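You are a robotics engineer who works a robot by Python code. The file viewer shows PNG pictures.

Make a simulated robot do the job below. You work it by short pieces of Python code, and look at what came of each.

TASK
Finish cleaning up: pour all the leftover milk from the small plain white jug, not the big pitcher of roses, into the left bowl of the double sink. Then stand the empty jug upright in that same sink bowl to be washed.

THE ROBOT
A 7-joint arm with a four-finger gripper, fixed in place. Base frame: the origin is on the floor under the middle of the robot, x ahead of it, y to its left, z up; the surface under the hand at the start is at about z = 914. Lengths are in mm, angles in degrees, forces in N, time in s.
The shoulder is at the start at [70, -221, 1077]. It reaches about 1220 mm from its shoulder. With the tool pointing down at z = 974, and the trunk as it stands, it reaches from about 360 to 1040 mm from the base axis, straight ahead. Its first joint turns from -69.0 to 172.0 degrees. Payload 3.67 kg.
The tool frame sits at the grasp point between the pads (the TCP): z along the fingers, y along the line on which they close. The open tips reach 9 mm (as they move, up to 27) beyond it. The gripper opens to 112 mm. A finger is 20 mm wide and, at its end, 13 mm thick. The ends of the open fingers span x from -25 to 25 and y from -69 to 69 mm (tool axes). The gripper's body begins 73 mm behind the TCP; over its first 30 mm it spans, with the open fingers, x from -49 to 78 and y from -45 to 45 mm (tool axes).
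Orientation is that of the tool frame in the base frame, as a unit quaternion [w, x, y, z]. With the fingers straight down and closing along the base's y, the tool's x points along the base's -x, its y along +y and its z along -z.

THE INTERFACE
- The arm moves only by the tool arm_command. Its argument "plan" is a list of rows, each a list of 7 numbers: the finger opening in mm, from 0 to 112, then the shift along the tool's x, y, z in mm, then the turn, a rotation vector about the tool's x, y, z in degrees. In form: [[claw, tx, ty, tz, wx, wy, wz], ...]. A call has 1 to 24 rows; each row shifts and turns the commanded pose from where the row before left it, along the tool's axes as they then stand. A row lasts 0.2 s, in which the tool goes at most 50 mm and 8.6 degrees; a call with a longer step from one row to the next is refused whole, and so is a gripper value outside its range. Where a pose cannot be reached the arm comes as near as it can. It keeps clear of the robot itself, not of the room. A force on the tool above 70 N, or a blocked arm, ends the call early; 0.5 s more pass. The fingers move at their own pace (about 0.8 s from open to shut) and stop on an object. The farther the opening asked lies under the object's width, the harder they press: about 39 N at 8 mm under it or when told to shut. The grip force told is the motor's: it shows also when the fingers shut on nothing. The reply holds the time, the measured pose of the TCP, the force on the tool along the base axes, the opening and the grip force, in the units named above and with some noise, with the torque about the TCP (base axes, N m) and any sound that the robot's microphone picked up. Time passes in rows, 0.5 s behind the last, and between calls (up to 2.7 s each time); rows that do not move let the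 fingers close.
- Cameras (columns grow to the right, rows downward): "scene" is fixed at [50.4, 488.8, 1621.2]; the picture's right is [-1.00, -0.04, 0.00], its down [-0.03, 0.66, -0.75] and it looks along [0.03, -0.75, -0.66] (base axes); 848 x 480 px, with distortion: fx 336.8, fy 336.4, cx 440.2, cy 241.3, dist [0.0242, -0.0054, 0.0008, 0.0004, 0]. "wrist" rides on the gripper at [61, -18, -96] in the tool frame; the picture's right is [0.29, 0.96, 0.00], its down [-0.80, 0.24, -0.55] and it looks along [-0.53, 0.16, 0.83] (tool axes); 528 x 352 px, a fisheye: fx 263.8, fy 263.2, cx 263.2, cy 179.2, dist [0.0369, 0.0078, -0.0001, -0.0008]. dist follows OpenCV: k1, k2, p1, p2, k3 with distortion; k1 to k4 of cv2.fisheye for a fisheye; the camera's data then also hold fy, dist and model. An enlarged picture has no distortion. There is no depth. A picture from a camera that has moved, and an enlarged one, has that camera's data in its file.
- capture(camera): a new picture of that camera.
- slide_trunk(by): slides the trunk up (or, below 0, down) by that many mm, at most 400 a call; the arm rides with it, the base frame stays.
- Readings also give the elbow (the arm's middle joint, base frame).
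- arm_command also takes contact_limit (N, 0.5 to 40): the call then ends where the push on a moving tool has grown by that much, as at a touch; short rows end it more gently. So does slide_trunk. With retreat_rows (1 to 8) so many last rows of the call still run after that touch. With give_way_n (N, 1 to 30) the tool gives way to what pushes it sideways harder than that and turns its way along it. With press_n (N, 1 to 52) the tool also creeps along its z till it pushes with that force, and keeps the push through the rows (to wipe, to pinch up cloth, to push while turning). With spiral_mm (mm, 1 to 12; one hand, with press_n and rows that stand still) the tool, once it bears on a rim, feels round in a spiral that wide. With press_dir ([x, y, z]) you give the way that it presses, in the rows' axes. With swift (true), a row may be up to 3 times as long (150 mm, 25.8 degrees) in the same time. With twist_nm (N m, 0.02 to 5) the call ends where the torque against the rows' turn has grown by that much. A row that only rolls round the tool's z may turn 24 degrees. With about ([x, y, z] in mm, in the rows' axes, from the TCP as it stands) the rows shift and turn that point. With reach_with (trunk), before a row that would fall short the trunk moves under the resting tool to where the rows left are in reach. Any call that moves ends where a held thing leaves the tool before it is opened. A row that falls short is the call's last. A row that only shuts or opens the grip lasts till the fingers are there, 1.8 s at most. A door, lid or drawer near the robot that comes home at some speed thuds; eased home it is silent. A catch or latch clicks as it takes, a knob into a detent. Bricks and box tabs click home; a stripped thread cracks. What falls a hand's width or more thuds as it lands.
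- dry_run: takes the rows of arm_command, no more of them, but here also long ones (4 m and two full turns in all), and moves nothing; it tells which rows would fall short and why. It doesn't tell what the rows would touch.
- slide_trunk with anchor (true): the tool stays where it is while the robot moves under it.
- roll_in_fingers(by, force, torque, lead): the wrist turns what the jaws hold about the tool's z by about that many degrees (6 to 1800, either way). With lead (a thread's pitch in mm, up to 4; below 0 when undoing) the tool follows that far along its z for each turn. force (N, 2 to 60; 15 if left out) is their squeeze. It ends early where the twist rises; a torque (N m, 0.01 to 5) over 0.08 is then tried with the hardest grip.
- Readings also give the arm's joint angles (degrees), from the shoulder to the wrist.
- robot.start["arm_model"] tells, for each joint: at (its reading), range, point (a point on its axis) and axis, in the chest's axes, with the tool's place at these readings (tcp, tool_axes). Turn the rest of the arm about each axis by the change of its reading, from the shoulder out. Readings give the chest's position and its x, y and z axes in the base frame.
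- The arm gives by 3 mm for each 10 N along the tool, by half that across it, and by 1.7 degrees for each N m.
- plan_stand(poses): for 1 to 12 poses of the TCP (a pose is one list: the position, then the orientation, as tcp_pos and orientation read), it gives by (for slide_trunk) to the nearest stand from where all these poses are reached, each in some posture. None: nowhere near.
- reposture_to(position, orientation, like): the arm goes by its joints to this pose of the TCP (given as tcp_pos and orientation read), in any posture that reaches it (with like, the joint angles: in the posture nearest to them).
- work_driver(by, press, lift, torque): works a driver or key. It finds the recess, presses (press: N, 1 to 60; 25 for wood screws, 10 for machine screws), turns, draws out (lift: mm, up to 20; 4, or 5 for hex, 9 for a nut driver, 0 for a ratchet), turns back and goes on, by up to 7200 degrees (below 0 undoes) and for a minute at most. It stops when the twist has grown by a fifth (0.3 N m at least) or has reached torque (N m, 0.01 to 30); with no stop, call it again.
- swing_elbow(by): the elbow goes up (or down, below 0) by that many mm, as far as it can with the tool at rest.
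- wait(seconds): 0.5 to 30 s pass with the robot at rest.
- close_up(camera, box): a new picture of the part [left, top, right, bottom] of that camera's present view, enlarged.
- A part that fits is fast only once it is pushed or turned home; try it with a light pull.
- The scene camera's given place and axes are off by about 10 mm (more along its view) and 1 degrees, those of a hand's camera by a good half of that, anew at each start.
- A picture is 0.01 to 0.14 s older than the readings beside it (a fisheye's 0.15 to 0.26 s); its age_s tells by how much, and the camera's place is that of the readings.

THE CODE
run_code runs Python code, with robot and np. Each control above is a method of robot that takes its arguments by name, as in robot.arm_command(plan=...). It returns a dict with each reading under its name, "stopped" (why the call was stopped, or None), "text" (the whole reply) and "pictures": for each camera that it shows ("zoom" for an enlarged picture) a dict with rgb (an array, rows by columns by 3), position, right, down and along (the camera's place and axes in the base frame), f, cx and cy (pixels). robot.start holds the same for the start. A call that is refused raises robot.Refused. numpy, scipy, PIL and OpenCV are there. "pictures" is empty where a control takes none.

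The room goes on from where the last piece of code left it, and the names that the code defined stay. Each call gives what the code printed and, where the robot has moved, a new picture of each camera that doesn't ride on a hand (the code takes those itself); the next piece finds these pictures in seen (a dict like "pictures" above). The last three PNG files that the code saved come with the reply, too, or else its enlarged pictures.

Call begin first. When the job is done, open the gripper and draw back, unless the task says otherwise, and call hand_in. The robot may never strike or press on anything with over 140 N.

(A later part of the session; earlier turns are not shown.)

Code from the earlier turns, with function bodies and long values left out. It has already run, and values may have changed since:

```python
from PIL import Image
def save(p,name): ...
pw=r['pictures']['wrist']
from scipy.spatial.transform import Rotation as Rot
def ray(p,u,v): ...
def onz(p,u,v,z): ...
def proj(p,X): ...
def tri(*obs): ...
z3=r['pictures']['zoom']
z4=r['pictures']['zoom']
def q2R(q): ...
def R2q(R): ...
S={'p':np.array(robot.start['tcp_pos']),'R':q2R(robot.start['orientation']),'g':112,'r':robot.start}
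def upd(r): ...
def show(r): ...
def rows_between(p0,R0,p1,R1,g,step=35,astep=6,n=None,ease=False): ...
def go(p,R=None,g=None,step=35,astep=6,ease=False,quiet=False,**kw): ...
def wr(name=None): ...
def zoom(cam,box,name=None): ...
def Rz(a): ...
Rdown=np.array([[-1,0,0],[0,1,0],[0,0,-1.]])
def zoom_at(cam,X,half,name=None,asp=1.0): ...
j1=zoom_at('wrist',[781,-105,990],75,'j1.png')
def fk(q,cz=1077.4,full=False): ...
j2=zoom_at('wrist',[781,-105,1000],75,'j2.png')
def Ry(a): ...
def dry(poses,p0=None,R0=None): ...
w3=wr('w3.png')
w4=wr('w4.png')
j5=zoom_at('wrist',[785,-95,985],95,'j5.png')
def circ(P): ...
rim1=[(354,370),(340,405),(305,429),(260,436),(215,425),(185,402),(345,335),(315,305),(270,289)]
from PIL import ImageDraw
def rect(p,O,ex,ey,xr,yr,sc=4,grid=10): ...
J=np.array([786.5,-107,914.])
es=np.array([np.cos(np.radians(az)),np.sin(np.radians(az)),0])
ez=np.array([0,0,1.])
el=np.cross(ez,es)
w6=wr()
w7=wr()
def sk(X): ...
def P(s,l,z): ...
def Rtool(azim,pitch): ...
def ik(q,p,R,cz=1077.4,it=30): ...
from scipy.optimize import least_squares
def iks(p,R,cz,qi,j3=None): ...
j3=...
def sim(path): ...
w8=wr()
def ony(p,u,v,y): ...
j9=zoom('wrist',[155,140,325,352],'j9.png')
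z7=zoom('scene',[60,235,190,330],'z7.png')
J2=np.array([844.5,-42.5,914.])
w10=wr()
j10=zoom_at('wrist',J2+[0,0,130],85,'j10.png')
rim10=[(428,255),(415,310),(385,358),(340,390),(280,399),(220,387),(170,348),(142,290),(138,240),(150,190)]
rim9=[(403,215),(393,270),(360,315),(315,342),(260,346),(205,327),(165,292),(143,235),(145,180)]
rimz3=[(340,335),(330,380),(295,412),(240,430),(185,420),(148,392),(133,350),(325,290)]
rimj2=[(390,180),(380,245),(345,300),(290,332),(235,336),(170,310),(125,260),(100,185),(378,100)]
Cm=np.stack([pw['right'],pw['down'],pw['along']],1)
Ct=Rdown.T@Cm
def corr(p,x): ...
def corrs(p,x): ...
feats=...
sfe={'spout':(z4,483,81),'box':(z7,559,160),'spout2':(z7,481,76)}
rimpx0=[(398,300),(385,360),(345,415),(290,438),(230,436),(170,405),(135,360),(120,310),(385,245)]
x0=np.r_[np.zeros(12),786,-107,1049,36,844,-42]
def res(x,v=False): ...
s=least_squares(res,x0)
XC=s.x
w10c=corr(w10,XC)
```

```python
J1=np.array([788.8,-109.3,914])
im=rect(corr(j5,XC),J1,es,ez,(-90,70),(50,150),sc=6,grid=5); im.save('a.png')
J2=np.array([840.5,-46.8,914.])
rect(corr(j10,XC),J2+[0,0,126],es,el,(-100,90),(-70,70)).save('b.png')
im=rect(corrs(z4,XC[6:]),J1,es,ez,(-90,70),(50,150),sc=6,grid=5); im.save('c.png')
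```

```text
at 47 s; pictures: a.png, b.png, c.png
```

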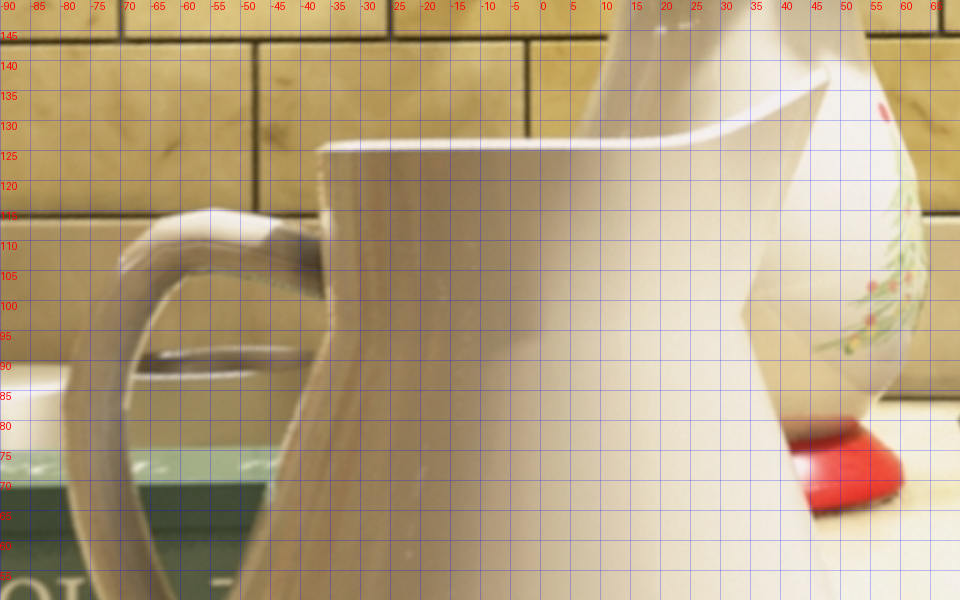

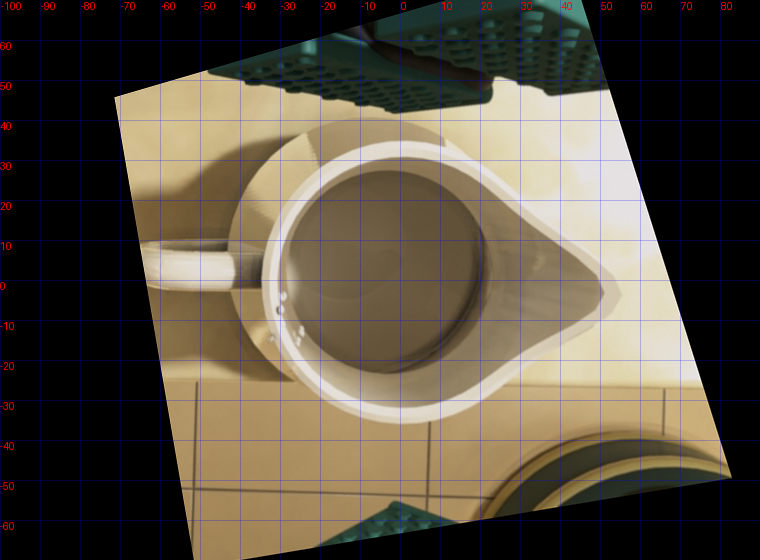

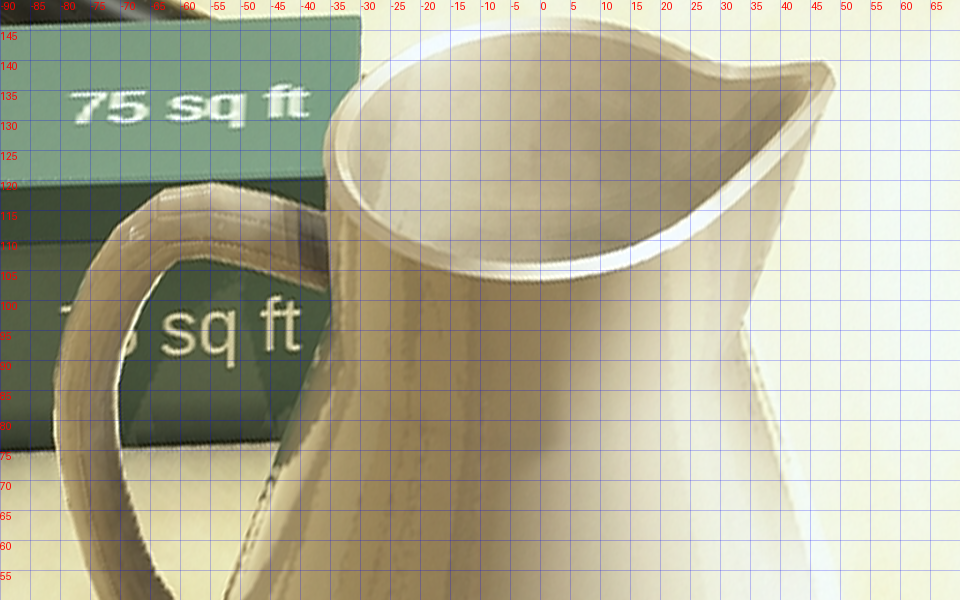

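```python
AZ=-136; Rg=Rtool(AZ,45); e1=np.array([np.cos(np.radians(AZ)),np.sin(np.radians(AZ)),0]); e2=np.cross(ez,e1)
pg=J2+[0,0,122]-1*e1
S['g']=104
r=upd(robot.arm_command(plan=[[104,0,0,0,0,0,0]]*2))
r=go(pg+[0,0,55],Rg,step=15)
robot.wait(seconds=0.5)
w11=wr(); 
def rimoverlay(p,C,name,rad=35.4,sc=2):
    im=Image.fromarray(p['rgb']).resize((p['rgb'].shape[1]*sc,p['rgb'].shape[0]*sc),Image.LANCZOS);d=ImageDraw.Draw(im)
    for a in np.radians(np.arange(0,360,10)):
        u,v=proj(corr(p,XC),C+rad*np.array([np.cos(a),np.sin(a),0]))[0];u=(u+.5)*sc-.5;v=(v+.5)*sc-.5;d.ellipse([u-1.5,v-1.5,u+1.5,v+1.5],fill='red')
    im.save(name)
rimoverlay(w11,J2+[0,0,125.5],'a.png'); print(pg)
```

```text
{'stopped': None, 'clock': 49.0, 'tcp_pos': [840.1, -47.0, 1090.4], 'orientation': [-0.356, -0.347, 0.855, -0.146], 'force': [0.1, 0.0, -0.1], 'ft_torque': [0.01, 0.0, -0.01], 'gripper_width': 104.0, 'grasp_force': 0.1, 'joint angles': [111.2, -6.5, 28.5, 52.9, -37.8, -107.2, -13.1], 'elbow': [560.6, -145.3, 1434.0], 'chest position': [-0.4, -0.4, 1278.8]}
[ 841.219  -46.105 1036.   ]
at 50 s; pictures: scene, a.png
```

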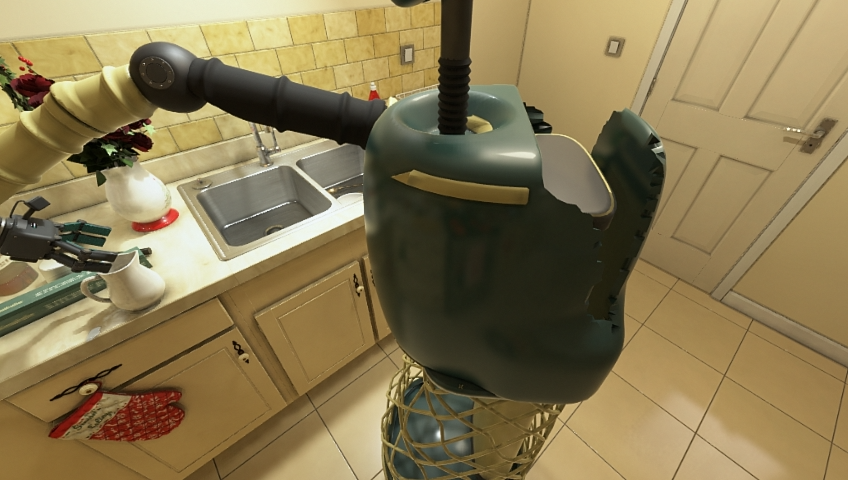

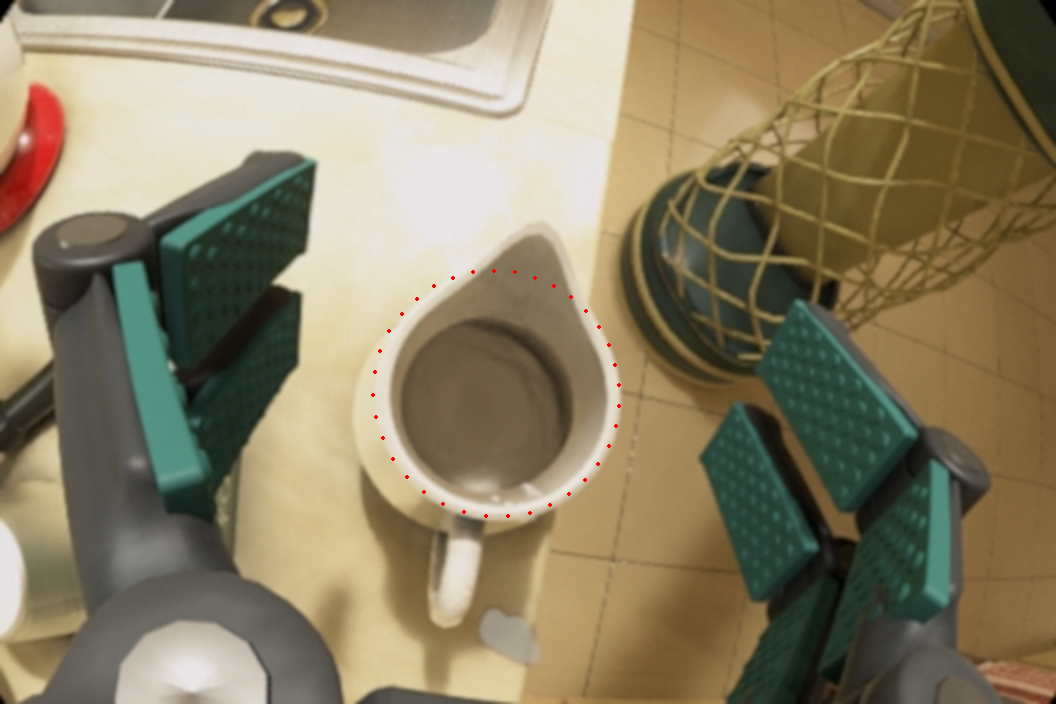

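```python
r=go(pg,Rg,step=10,contact_limit=4)
r=upd(robot.wait(seconds=0.5));show(r); F0=np.array(r['mean force']); print(F0)
if np.linalg.norm(S['p']-pg)>1.2: r=go(pg,Rg,step=5,contact_limit=4)
S['g']=84
r=upd(robot.arm_command(plan=[[94,0,0,0,0,0,0],[84,0,0,0,0,0,0],[84,0,0,0,0,0,0]]));show(r)
w12=wr(); rimoverlay(w12,J2+[0,0,125.5],'a.png')
z9=zoom('scene',[50,220,190,325],'z9.png')
```

```text
{'stopped': None, 'clock': 52.2, 'tcp_pos': [842.0, -47.0, 1035.8], 'orientation': [-0.355, -0.349, 0.855, -0.142], 'force': [0.0, 0.6, -0.1], 'ft_torque': [-0.04, -0.01, -0.04], 'gripper_width': 104.0, 'grasp_force': 0.0, 'joint angles': [107.3, -6.8, 28.3, 51.5, -38.6, -104.8, -12.6], 'elbow': [570.1, -142.5, 1400.4], 'chest position': [-0.9, -0.2, 1275.9]}
{'stopped': None, 'clock': 52.7, 'tcp_pos': [840.8, -46.7, 1035.4], 'orientation': [-0.355, -0.349, 0.855, -0.142], 'force': [0.1, 0.6, -0.5], 'ft_torque': [-0.01, 0.0, 0.0], 'gripper_width': 104.0, 'grasp_force': 0.1, 'joint angles': [107.4, -6.8, 28.3, 51.7, -38.6, -104.7, -12.5], 'elbow': [570.9, -143.3, 1396.2], 'chest position': [-1.0, -0.3, 1275.9]}
[0.35 0.15 0.16]
{'stopped': None, 'clock': 53.6, 'tcp_pos': [841.3, -47.0, 1035.7], 'orientation': [-0.356, -0.349, 0.856, -0.141], 'force': [0.2, -0.2, -0.7], 'ft_torque': [-0.02, 0.03, -0.01], 'gripper_width': 83.4, 'grasp_force': 0.1, 'joint angles': [107.3, -6.8, 28.2, 51.5, -38.6, -104.8, -12.6], 'elbow': [570.5, -143.2, 1396.5], 'chest position': [-1.0, -0.4, 1275.9]}
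at 54 s; pictures: scene, a.png, z9.png
```

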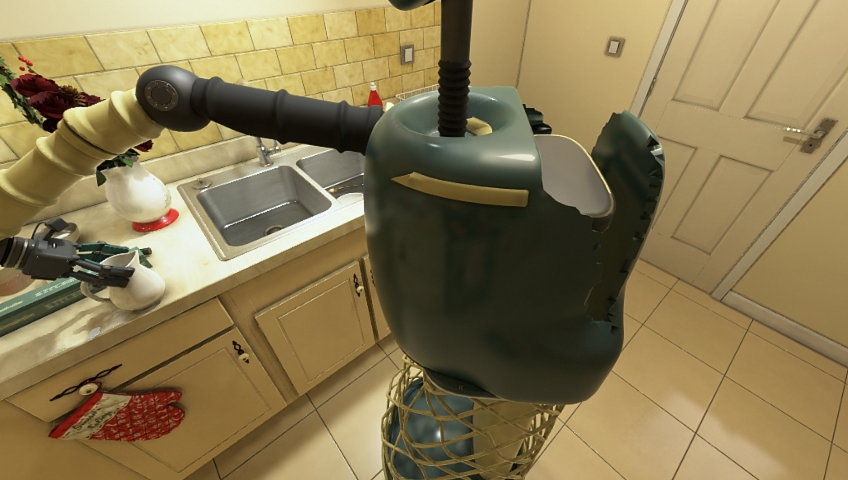

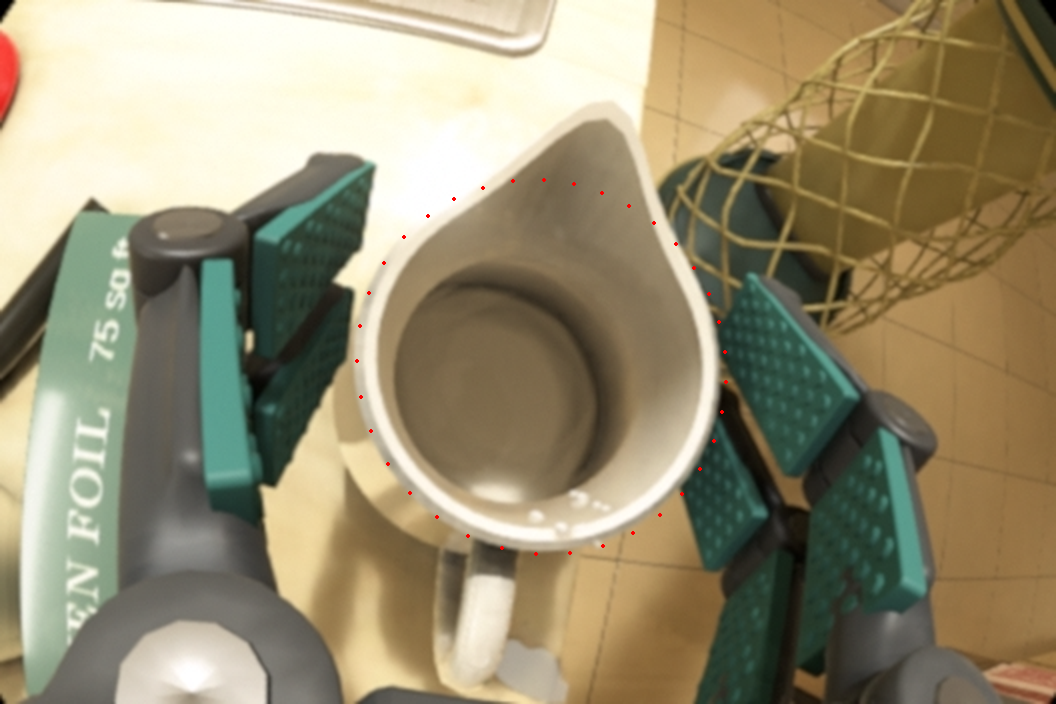

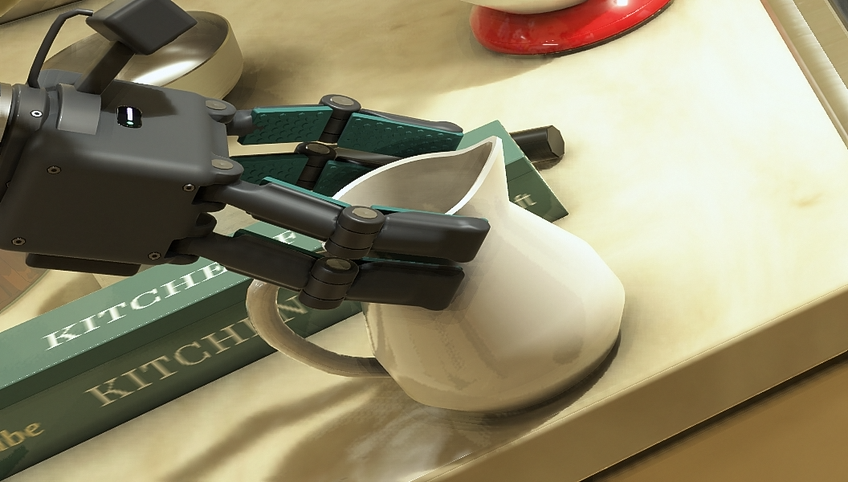

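```python
r=go(pg+[0,0,-3],Rg,step=5,contact_limit=4)
r=upd(robot.arm_command(plan=[[g,0,0,0,0,0,0] for g in(78,74,70,66,62,58,58,58)]));show(r); S['g']=58
pgr=S['p'].copy(); Rgr=S['R'].copy()
w13=wr('w13.png')
if 64<r['gripper_width']<78 and r['grasp_force']>20:
    r=go(S['p']+[0,0,20],step=4,ease=True)
    r=upd(robot.wait(seconds=1.5));show(r);print(r['mean force'])
    w14=wr('w14.png')
    z10=zoom('scene',[50,210,190,315],'z10.png')
```

```text
{'stopped': None, 'clock': 54.2, 'tcp_pos': [841.8, -46.2, 1033.1], 'orientation': [-0.355, -0.342, 0.858, -0.145], 'force': [-0.3, -0.4, -0.2], 'ft_torque': [-0.01, -0.04, 0.02], 'gripper_width': 83.4, 'grasp_force': 0.0, 'joint angles': [107.2, -7.0, 28.0, 51.6, -38.5, -104.5, -11.7], 'elbow': [569.7, -139.8, 1397.3], 'chest position': [-0.9, -0.3, 1275.9]}
{'stopped': None, 'clock': 56.2, 'tcp_pos': [841.9, -46.7, 1033.4], 'orientation': [-0.355, -0.342, 0.858, -0.145], 'force': [-1.4, 0.0, 0.6], 'ft_torque': [-0.01, 0.0, -0.01], 'gripper_width': 75.3, 'grasp_force': 38.0, 'joint angles': [107.1, -7.0, 28.0, 51.4, -38.5, -104.6, -11.8], 'elbow': [569.7, -139.8, 1397.3], 'chest position': [-1.1, -0.3, 1275.9]}
{'stopped': None, 'clock': 58.0, 'tcp_pos': [841.6, -45.4, 1051.5], 'orientation': [-0.355, -0.342, 0.858, -0.144], 'force': [-0.2, -0.8, -4.0], 'ft_torque': [-0.02, 0.01, 0.01], 'gripper_width': 75.3, 'grasp_force': 38.6, 'joint angles': [108.6, -6.9, 28.0, 51.9, -38.0, -105.5, -12.1], 'elbow': [570.2, -142.2, 1410.9], 'chest position': [-0.7, -0.4, 1275.9]}
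{'stopped': None, 'clock': 59.5, 'tcp_pos': [841.8, -45.8, 1051.9], 'orientation': [-0.354, -0.343, 0.858, -0.144], 'force': [0.6, 0.6, -4.0], 'ft_torque': [-0.04, 0.03, 0.02], 'gripper_width': 75.3, 'grasp_force': 38.7, 'joint angles': [108.6, -6.9, 28.0, 51.8, -38.0, -105.5, -12.2], 'elbow': [564.6, -142.2, 1411.2], 'chest position': [-0.6, -0.4, 1275.9]}
[0.07, 0.08, -4.62]
at 59 s; pictures: scene, w13.png, w14.png, z10.png
```

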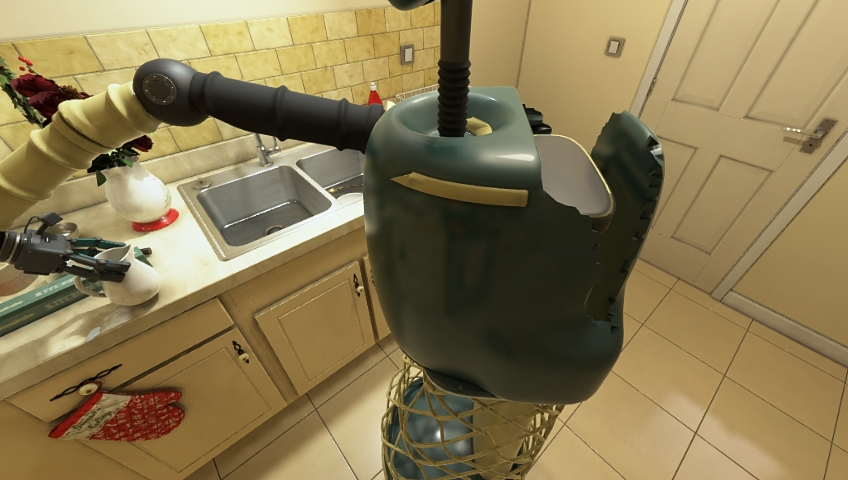

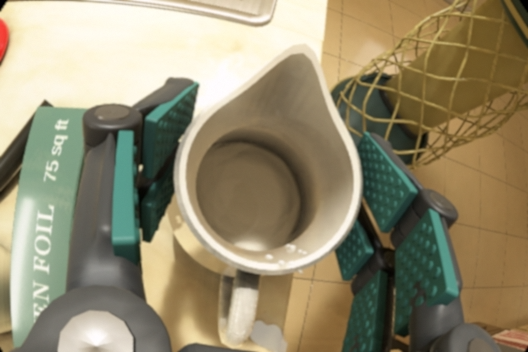

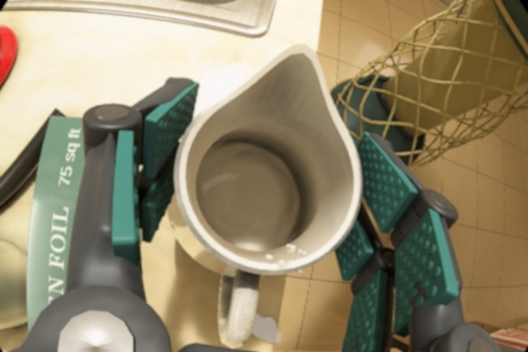

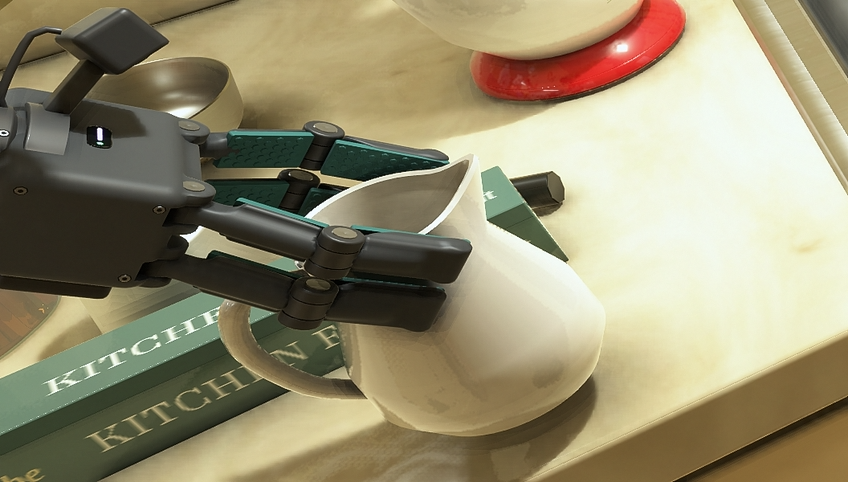

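```python
a=zoom('wrist',[130,70,230,250],'a.png'); b=zoom('wrist',[310,110,430,290],'b.png')
c=zoom('scene',[85,235,145,285],'c.png')
w14c=corr(w14,XC)
print([ony(w14c,u,v,36+1.6) for u,v in[(366,134),(382,232),(413,196)]])
```

```text
[array([22.2, 37.6, 21.1]), array([  4.9,  37.6, -22.5]), array([ 22.3,  37.6, -24.7])]
at 59 s; pictures: a.png, b.png, c.png
```

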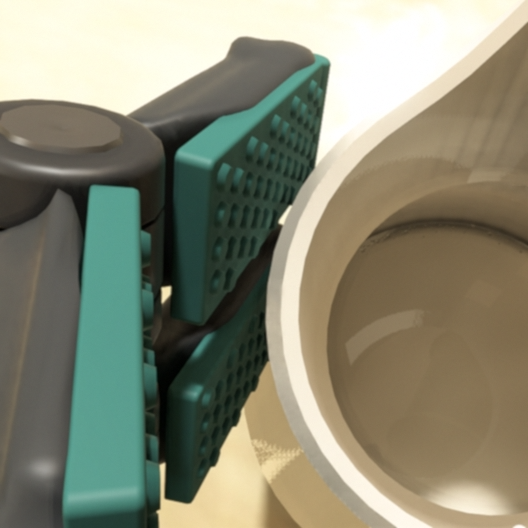

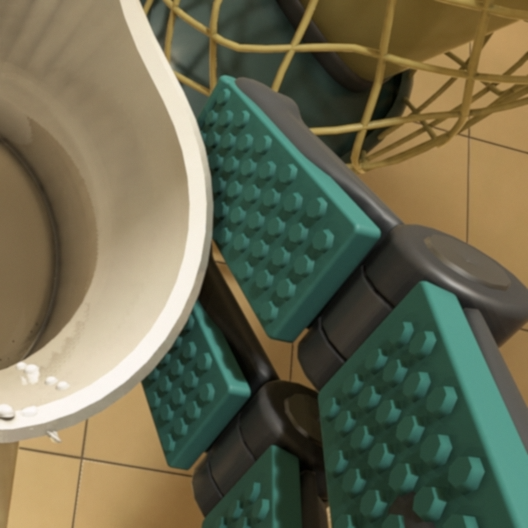

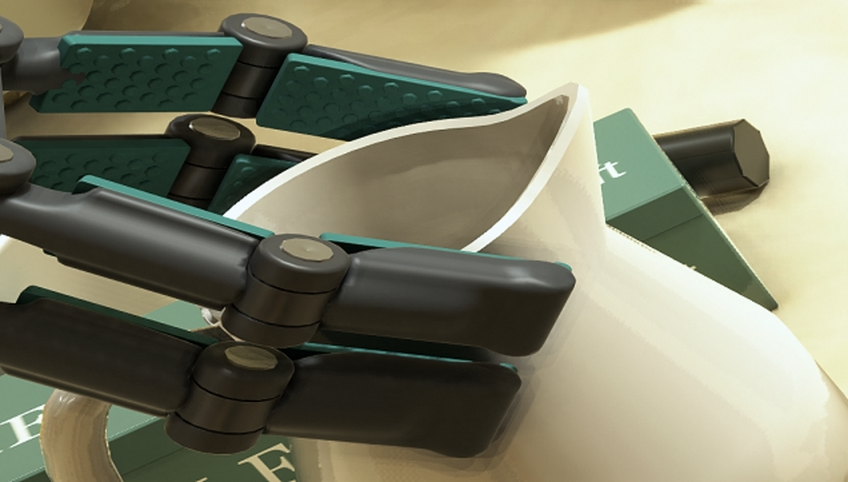

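```python
r=go(pgr+[0,0,-0.5],step=3,ease=True,contact_limit=6)
r=upd(robot.wait(seconds=0.6));print(r['mean force'],r['tcp_pos'])
r=upd(robot.arm_command(plan=[[g,0,0,0,0,0,0] for g in(68,74,80,86,86)]));show(r); S['g']=86
r=go(pgr+[0,0,4]-4*e1,Rgr,step=3)
r=upd(robot.arm_command(plan=[[g,0,0,0,0,0,0] for g in(80,76,72,68,64,60,55,55,55)]));show(r); S['g']=55
pgr2=S['p'].copy()
w15=wr('w15.png'); a=zoom('wrist',[130,70,230,250],'a.png'); c=zoom('scene',[85,240,145,290],'c.png')
```

```text
{'stopped': None, 'clock': 61.8, 'tcp_pos': [843.2, -46.0, 1032.9], 'orientation': [-0.354, -0.343, 0.858, -0.144], 'force': [0.2, 1.0, -4.8], 'ft_torque': [0.0, 0.01, -0.01], 'gripper_width': 75.3, 'grasp_force': 38.4, 'joint angles': [107.3, -7.2, 27.5, 51.3, -38.0, -104.6, -12.1], 'elbow': [570.5, -139.9, 1400.9], 'chest position': [-0.7, -0.4, 1275.9]}
[-0.18, 0.29, -4.6] [841.5, -47.2, 1033.2]
{'stopped': None, 'clock': 63.7, 'tcp_pos': [841.8, -45.2, 1033.3], 'orientation': [-0.354, -0.343, 0.858, -0.144], 'force': [-0.9, -0.4, 0.7], 'ft_torque': [-0.01, -0.01, 0.01], 'gripper_width': 86.0, 'grasp_force': 0.0, 'joint angles': [106.9, -6.7, 28.6, 51.4, -39.1, -104.8, -11.6], 'elbow': [571.8, -142.9, 1399.1], 'chest position': [1.2, 0.5, 1278.0]}
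{'stopped': None, 'clock': 64.4, 'tcp_pos': [845.5, -44.9, 1037.8], 'orientation': [-0.354, -0.343, 0.858, -0.144], 'force': [-0.9, -0.5, -0.1], 'ft_torque': [-0.01, 0.0, 0.02], 'gripper_width': 86.0, 'grasp_force': 0.1, 'joint angles': [106.8, -7.0, 28.6, 50.4, -39.0, -105.4, -12.0], 'elbow': [572.1, -140.1, 1395.4], 'chest position': [0.9, 0.5, 1278.0]}
{'stopped': None, 'clock': 66.8, 'tcp_pos': [845.6, -43.7, 1037.8], 'orientation': [-0.356, -0.343, 0.857, -0.143], 'force': [1.3, 0.7, 1.7], 'ft_torque': [0.14, 0.12, -0.02], 'gripper_width': 72.4, 'grasp_force': 37.2, 'joint angles': [106.6, -7.1, 28.5, 49.9, -38.9, -105.9, -12.2], 'elbow': [568.9, -141.9, 1393.1], 'chest position': [1.0, 0.5, 1278.0]}
at 67 s; pictures: scene, w15.png, a.png, c.png
```

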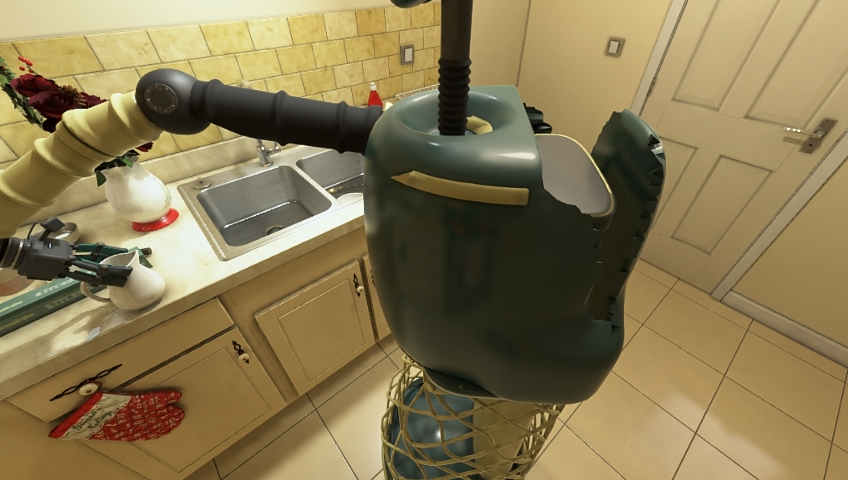

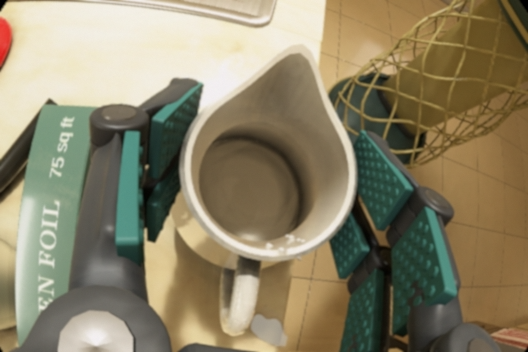

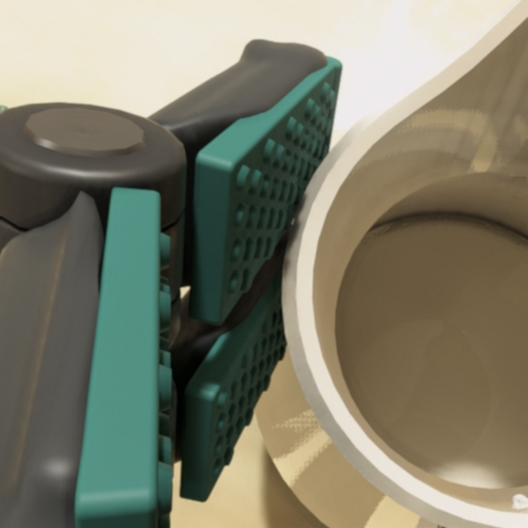

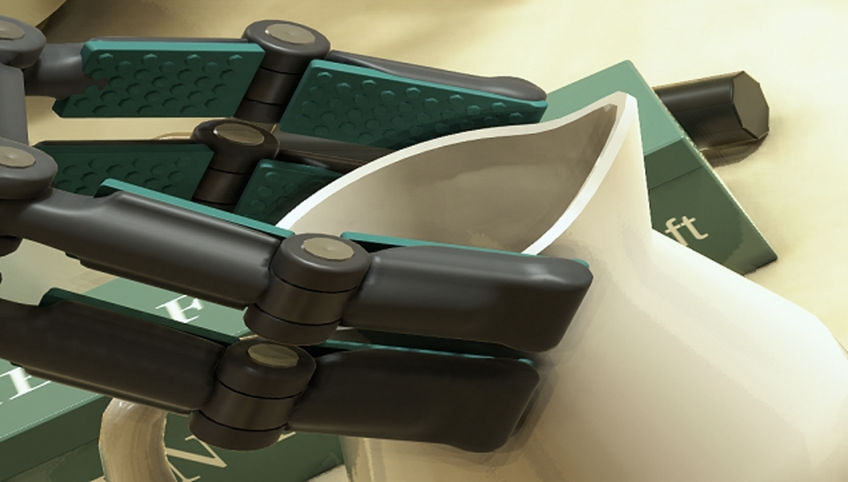

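```python
Rgr2=S['R'].copy()
r=go(S['p']+[0,0,62],Rg,step=10,ease=True)
r=upd(robot.wait(seconds=1.5));print(r['mean force'],r['gripper_width']); Wfull=r['mean force']
w16=wr('w16.png')
print(sk(S['p']))
if r['mean force'][2]<-3.5:
    r=go(P(-110,-255,1100),Rg,step=22,ease=True)
    r=go(P(-10,-130,1090),Rtool(-133,45),step=20,ease=True)
    w17=wr('w17.png')
```

```text
{'stopped': None, 'clock': 69.1, 'tcp_pos': [843.4, -45.7, 1100.3], 'orientation': [-0.354, -0.347, 0.856, -0.147], 'force': [0.1, 0.7, -4.8], 'ft_torque': [0.03, 0.01, -0.02], 'gripper_width': 71.0, 'grasp_force': 33.2, 'joint angles': [111.6, -6.8, 28.6, 52.0, -37.7, -108.1, -13.4], 'elbow': [559.5, -146.1, 1437.6], 'chest position': [1.4, 0.4, 1278.0]}
[0.02, 0.02, -4.44] 71.0
[-411. -267. 1100.]
{'stopped': None, 'clock': 76.0, 'tcp_pos': [647.4, -269.9, 1098.8], 'orientation': [-0.354, -0.344, 0.858, -0.14], 'force': [0.7, 0.5, -4.4], 'ft_torque': [0.0, -0.03, 0.01], 'gripper_width': 71.0, 'grasp_force': 32.8, 'joint angles': [132.2, 15.4, 21.5, 101.1, -45.7, -87.1, -5.2], 'elbow': [467.1, -348.6, 1590.6], 'chest position': [0.8, -1.5, 1277.0]}
{'stopped': None, 'clock': 79.6, 'tcp_pos': [671.5, -434.6, 1091.8], 'orientation': [-0.351, -0.368, 0.847, -0.153], 'force': [0.0, 0.4, -4.2], 'ft_torque': [-0.02, 0.02, 0.01], 'gripper_width': 71.0, 'grasp_force': 32.3, 'joint angles': [133.2, 24.0, 12.7, 97.4, -56.7, -85.8, -17.3], 'elbow': [443.4, -424.3, 1577.6], 'chest position': [0.9, -1.8, 1276.8]}
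at 80 s; pictures: scene, w16.png, w17.png
```

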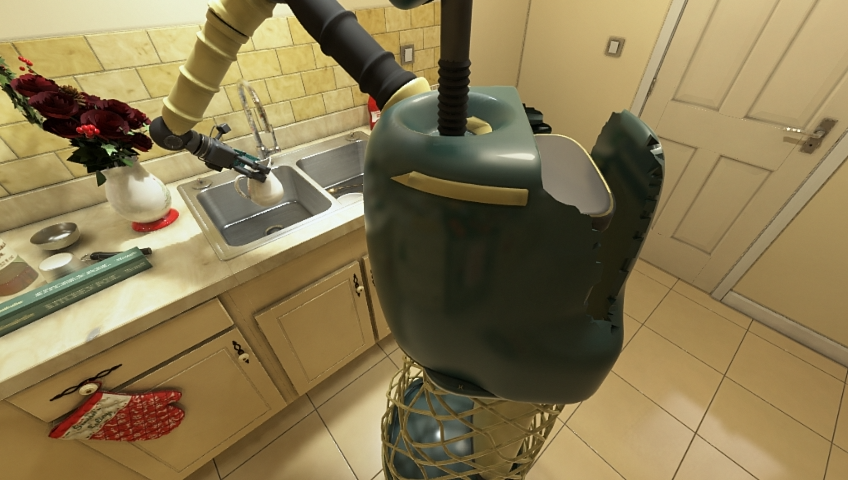

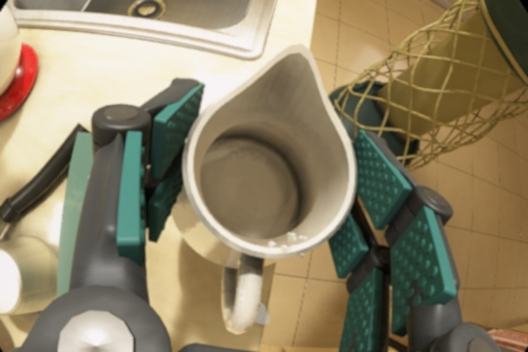

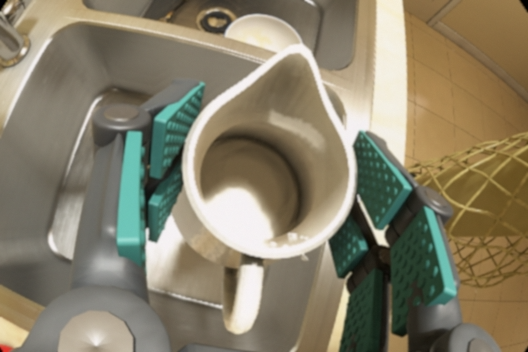

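```python
SP=np.array([46,0,27.6])
def ppose(t,s,l,z,azim=-133):
    R=Rtool(azim,45+t); return P(s,l,z)-R@SP,R
KT=[0,30,45,60,75,90,105,115,125,132]
KS=[42,35,32,30,28,22,12,2,-8,-12]
KZ=[1103,1000,950,915,890,880,885,908,940,965]
KL=[-130,-105,-98,-95,-95,-95,-95,-95,-95,-95]
def pourpose(t): return ppose(t,np.interp(t,KT,KS),np.interp(t,KT,KL),np.interp(t,KT,KZ))
pth=[pourpose(t) for t in KT[1:]]
dry(pth); sim(pth)
def follow(poses,**kw):
    pp,RR=S['p'],S['R'];rows=[]
    for p,R in poses: rows+=rows_between(pp,RR,p,R,S['g'],n=1);pp,RR=p,R
    for i in range(0,len(rows),24):
        r=upd(robot.arm_command(plan=rows[i:i+24],**kw))
        if r['stopped']:break
    show(r);return r
def easet(a,b,n): return a+(b-a)*(1-np.cos(np.pi*np.arange(1,n+1)/n))/2
S['g']=45
r=follow([pourpose(t) for t in easet(0,45,24)])
r=upd(robot.wait(seconds=1.0));print(r['mean force'],r['ft_torque'],r['gripper_width'])
w18=wr('w18.png'); z11=zoom('scene',[170,110,370,270],'z11.png')
```

```text
every row is in reach
[134.  39.  15. 102. -62. -62. -17.] elbow [ 260. -262. 1538.] wrist [ -74. -105. 1229.]
[134.  48.  16. 104. -65. -49. -19.] elbow [ 330. -250. 1500.] wrist [ -14.  -98. 1199.]
[134.  58.  16. 107. -68. -39. -23.] elbow [ 408. -249. 1450.] wrist [  50.  -95. 1168.]
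[132.  70.  20. 108. -66. -31. -33.] elbow [ 487. -263. 1381.] wrist [ 113.  -95. 1129.]
[124.  80.  29. 108. -54. -25. -52.] elbow [ 547. -289. 1310.] wrist [ 166.  -95. 1089.]
[109.  85.  43. 106. -20. -22. -89.] elbow [ 574. -308. 1273.] wrist [ 205.  -95. 1049.]
[ 102.   87.   49.  106.    5.  -25. -113.] elbow [ 582. -315. 1266.] wrist [ 220.  -95. 1036.]
[  99.   87.   52.  105.   23.  -31. -130.] elbow [ 586. -318. 1263.] wrist [ 229.  -95. 1029.]
[  97.   88.   53.  105.   32.  -37. -138.] elbow [ 588. -320. 1262.] wrist [ 234.  -95. 1024.]
{'stopped': None, 'clock': 84.8, 'tcp_pos': [696.8, -451.8, 977.0], 'orientation': [-0.003, -0.398, 0.917, -0.001], 'force': [-0.2, -0.5, -4.1], 'ft_torque': [-0.13, 0.19, -0.01], 'gripper_width': 70.0, 'grasp_force': 38.4, 'joint angles': [134.2, 47.5, 15.7, 104.5, -65.5, -49.7, -18.2], 'elbow': [353.3, -596.5, 1499.8], 'chest position': [1.0, -1.9, 1275.0]}
[0.02, -0.12, -4.44] [-0.16, 0.13, 0.01] 70.0
at 86 s; pictures: scene, w18.png, z11.png
```

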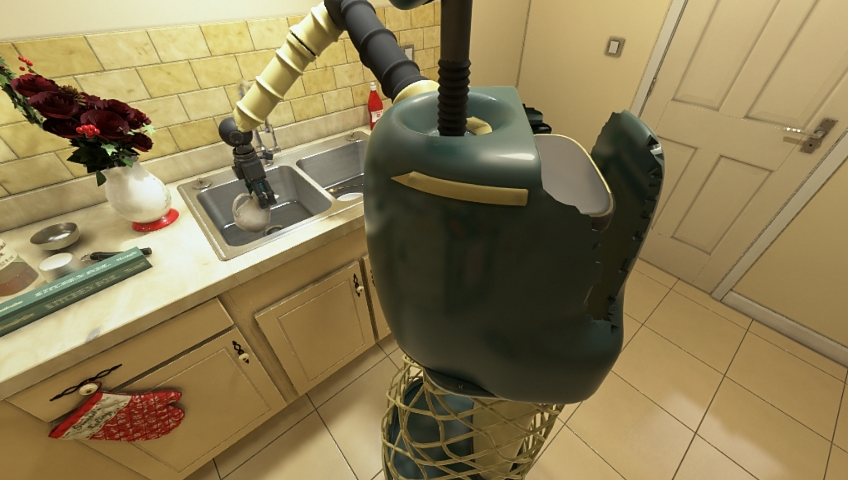

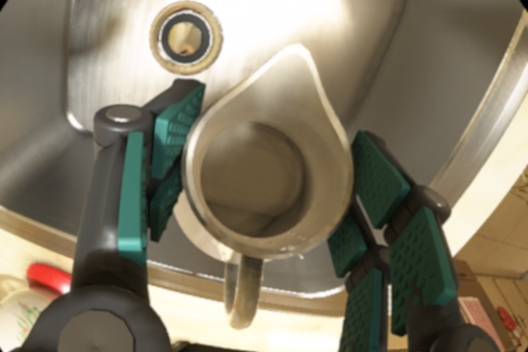

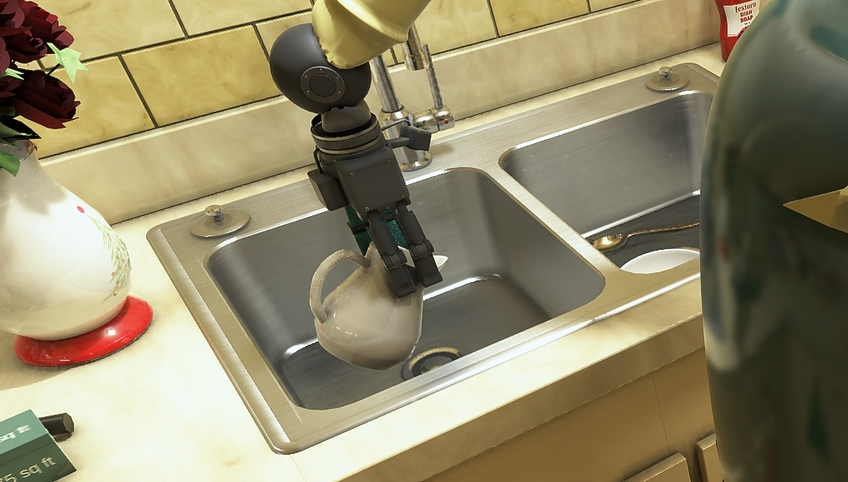

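```python
r=follow([pourpose(t) for t in easet(45,75,20)])
r=upd(robot.wait(seconds=1.0));print(r['mean force'],r['ft_torque'],r['gripper_width'])
w19=wr('w19.png'); z11=zoom('scene',[190,130,350,260],'z11.png')
```

```text
{'stopped': None, 'clock': 90.1, 'tcp_pos': [686.5, -464.1, 937.8], 'orientation': [0.238, -0.388, 0.884, 0.104], 'force': [-0.4, 1.9, -5.3], 'ft_torque': [-0.23, 0.22, -0.02], 'gripper_width': 70.0, 'grasp_force': 37.9, 'joint angles': [132.8, 69.8, 19.3, 108.1, -66.3, -30.6, -33.1], 'elbow': [232.1, -705.8, 1383.2], 'chest position': [0.8, -1.4, 1278.1]}
[0.05, -0.05, -4.66] [-0.2, 0.23, -0.01] 70.0
at 91 s; pictures: scene, w19.png, z11.png
```

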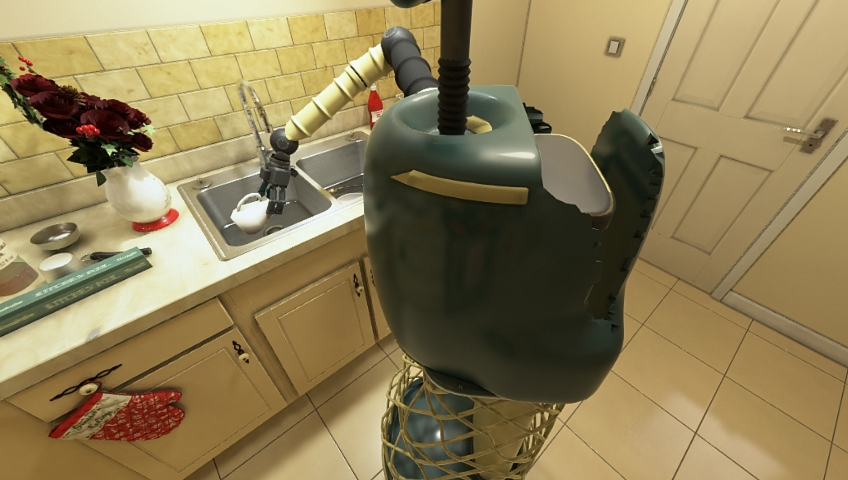

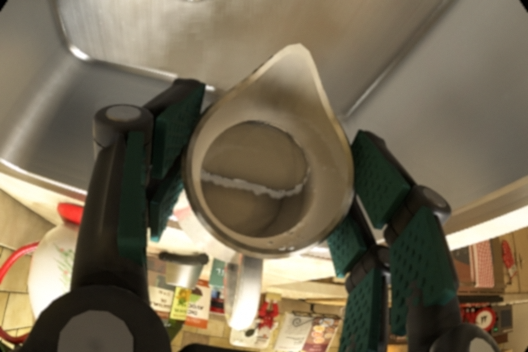

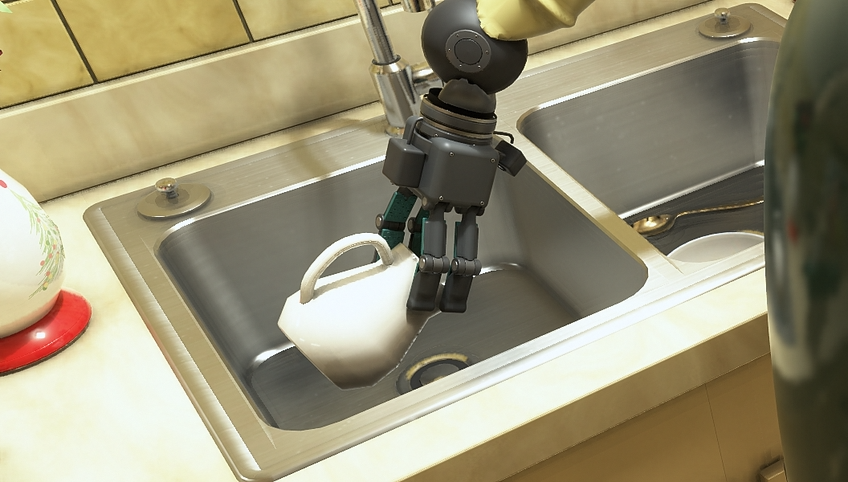

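```python
r=follow([pourpose(t) for t in np.linspace(75,92,19)[1:]])
w20=wr('w20.png'); z11=zoom('scene',[190,130,350,260],'z11.png')
r=upd(robot.wait(seconds=1.5));print(r['mean force'],r['ft_torque'],r['gripper_width'])
w21=wr('w21.png')
```

```text
{'stopped': None, 'clock': 95.3, 'tcp_pos': [682.9, -470.7, 931.9], 'orientation': [0.366, -0.363, 0.843, 0.155], 'force': [-0.4, 0.2, -5.1], 'ft_torque': [-0.24, 0.23, 0.0], 'gripper_width': 70.0, 'grasp_force': 38.6, 'joint angles': [123.6, 81.2, 29.6, 107.9, -52.1, -23.5, -54.5], 'elbow': [168.1, -734.9, 1308.3], 'chest position': [0.8, -1.6, 1278.2]}
[0.13, 0.02, -4.7] [-0.2, 0.2, 0.0] 70.0
at 98 s; pictures: scene, w20.png, z11.png, w21.png
```

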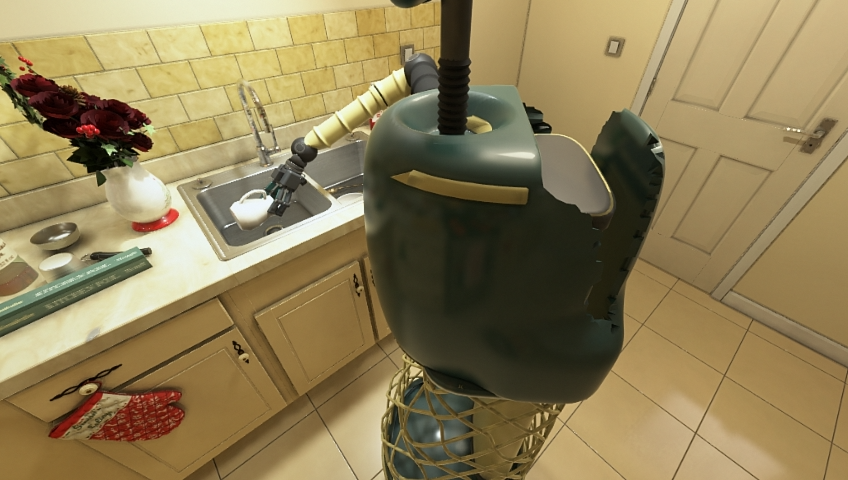

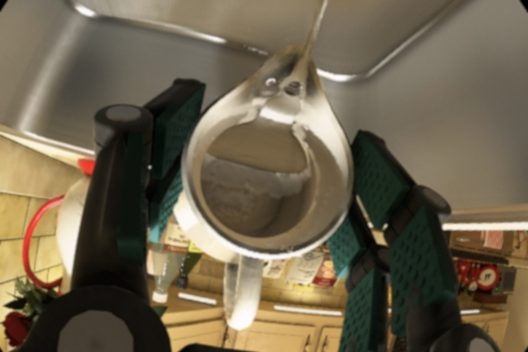

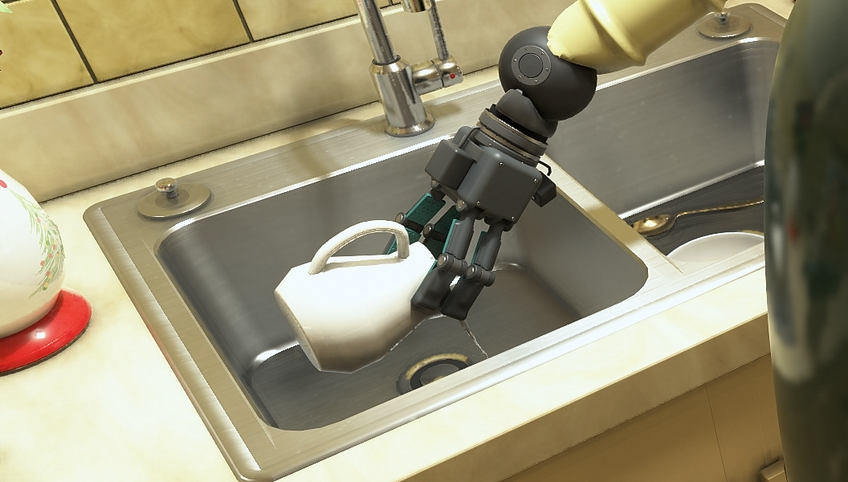

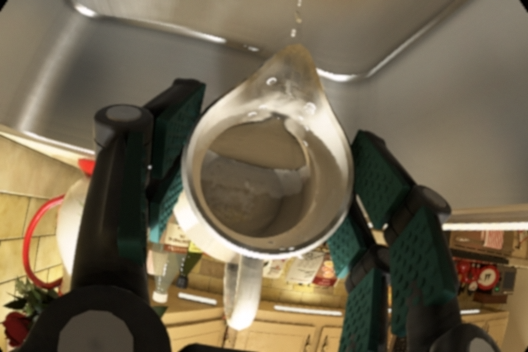

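```python
r=follow([pourpose(t) for t in np.linspace(92,112,17)[1:]])
w22=wr('w22.png'); z11=zoom('scene',[190,130,370,260],'z11.png')
r=upd(robot.wait(seconds=2));print(r['mean force'],r['ft_torque'],r['gripper_width'])
w23=wr('w23.png')
```

```text
{'stopped': None, 'clock': 104.4, 'tcp_pos': [678.3, -471.5, 952.7], 'orientation': [0.508, -0.333, 0.762, 0.224], 'force': [-0.4, -1.1, -3.9], 'ft_torque': [-0.14, 0.12, -0.02], 'gripper_width': 70.0, 'grasp_force': 38.0, 'joint angles': [103.8, 86.4, 47.4, 105.9, -1.2, -24.2, -107.7], 'elbow': [131.6, -740.4, 1266.9], 'chest position': [0.5, -1.6, 1278.1]}
[-0.05, -0.2, -3.51] [-0.19, 0.16, 0.0] 70.0
at 108 s; pictures: scene, w22.png, z11.png, w23.png
```

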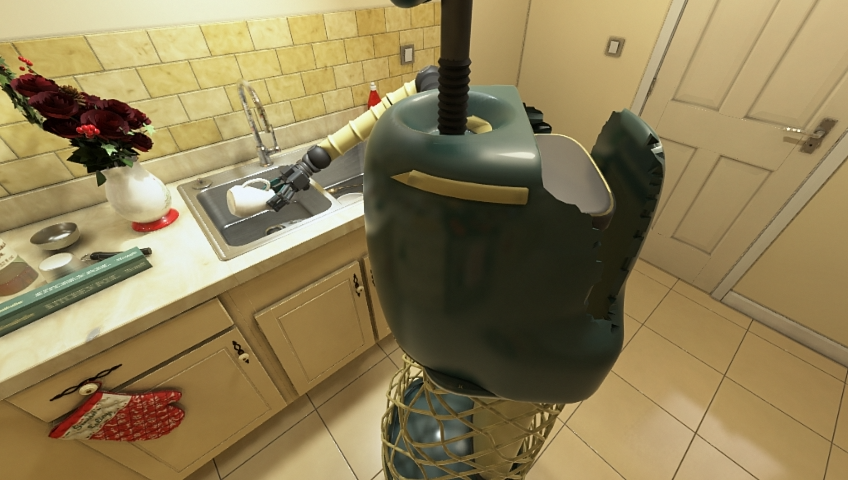

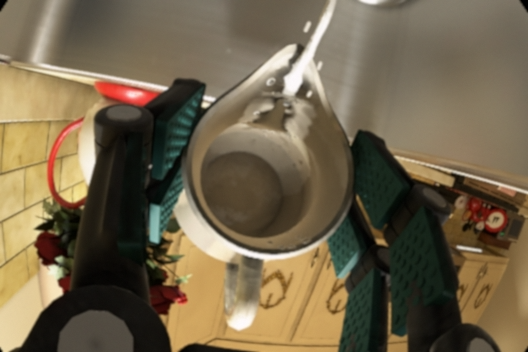

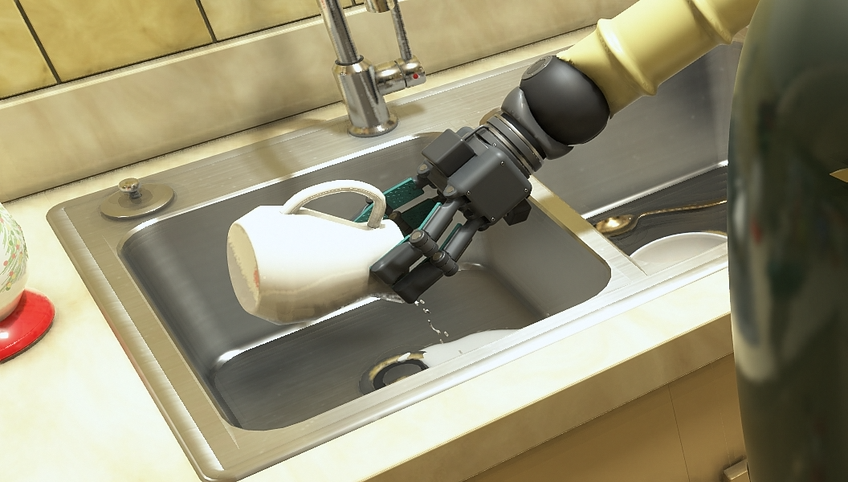

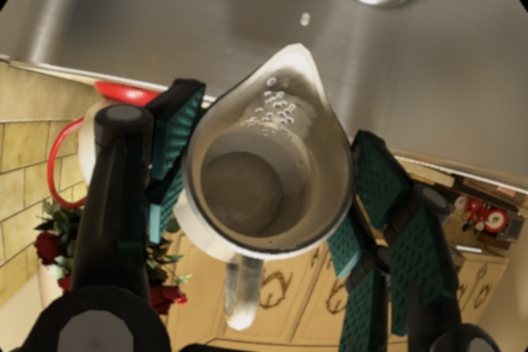

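```python
r=follow([pourpose(t) for t in easet(112,132,18)])
w24=wr('w24.png')
r=upd(robot.wait(seconds=8));print(r['mean force'],r['ft_torque'],r['gripper_width'])
j25=zoom('wrist',[170,20,380,270],'j25.png'); z11=zoom('scene',[190,130,370,260],'z11.png')
```

```text
{'stopped': None, 'clock': 114.2, 'tcp_pos': [682.1, -473.0, 1013.7], 'orientation': [0.63, -0.289, 0.666, 0.275], 'force': [-0.2, 0.2, -3.4], 'ft_torque': [-0.16, 0.14, 0.03], 'gripper_width': 70.0, 'grasp_force': 38.1, 'joint angles': [98.2, 87.4, 51.7, 105.0, 31.8, -36.7, -137.7], 'elbow': [126.5, -739.1, 1263.5], 'chest position': [0.4, -1.8, 1278.2]}
[-0.04, -0.04, -3.5] [-0.13, 0.12, 0.02] 70.0
at 122 s; pictures: scene, w24.png, j25.png, z11.png
```

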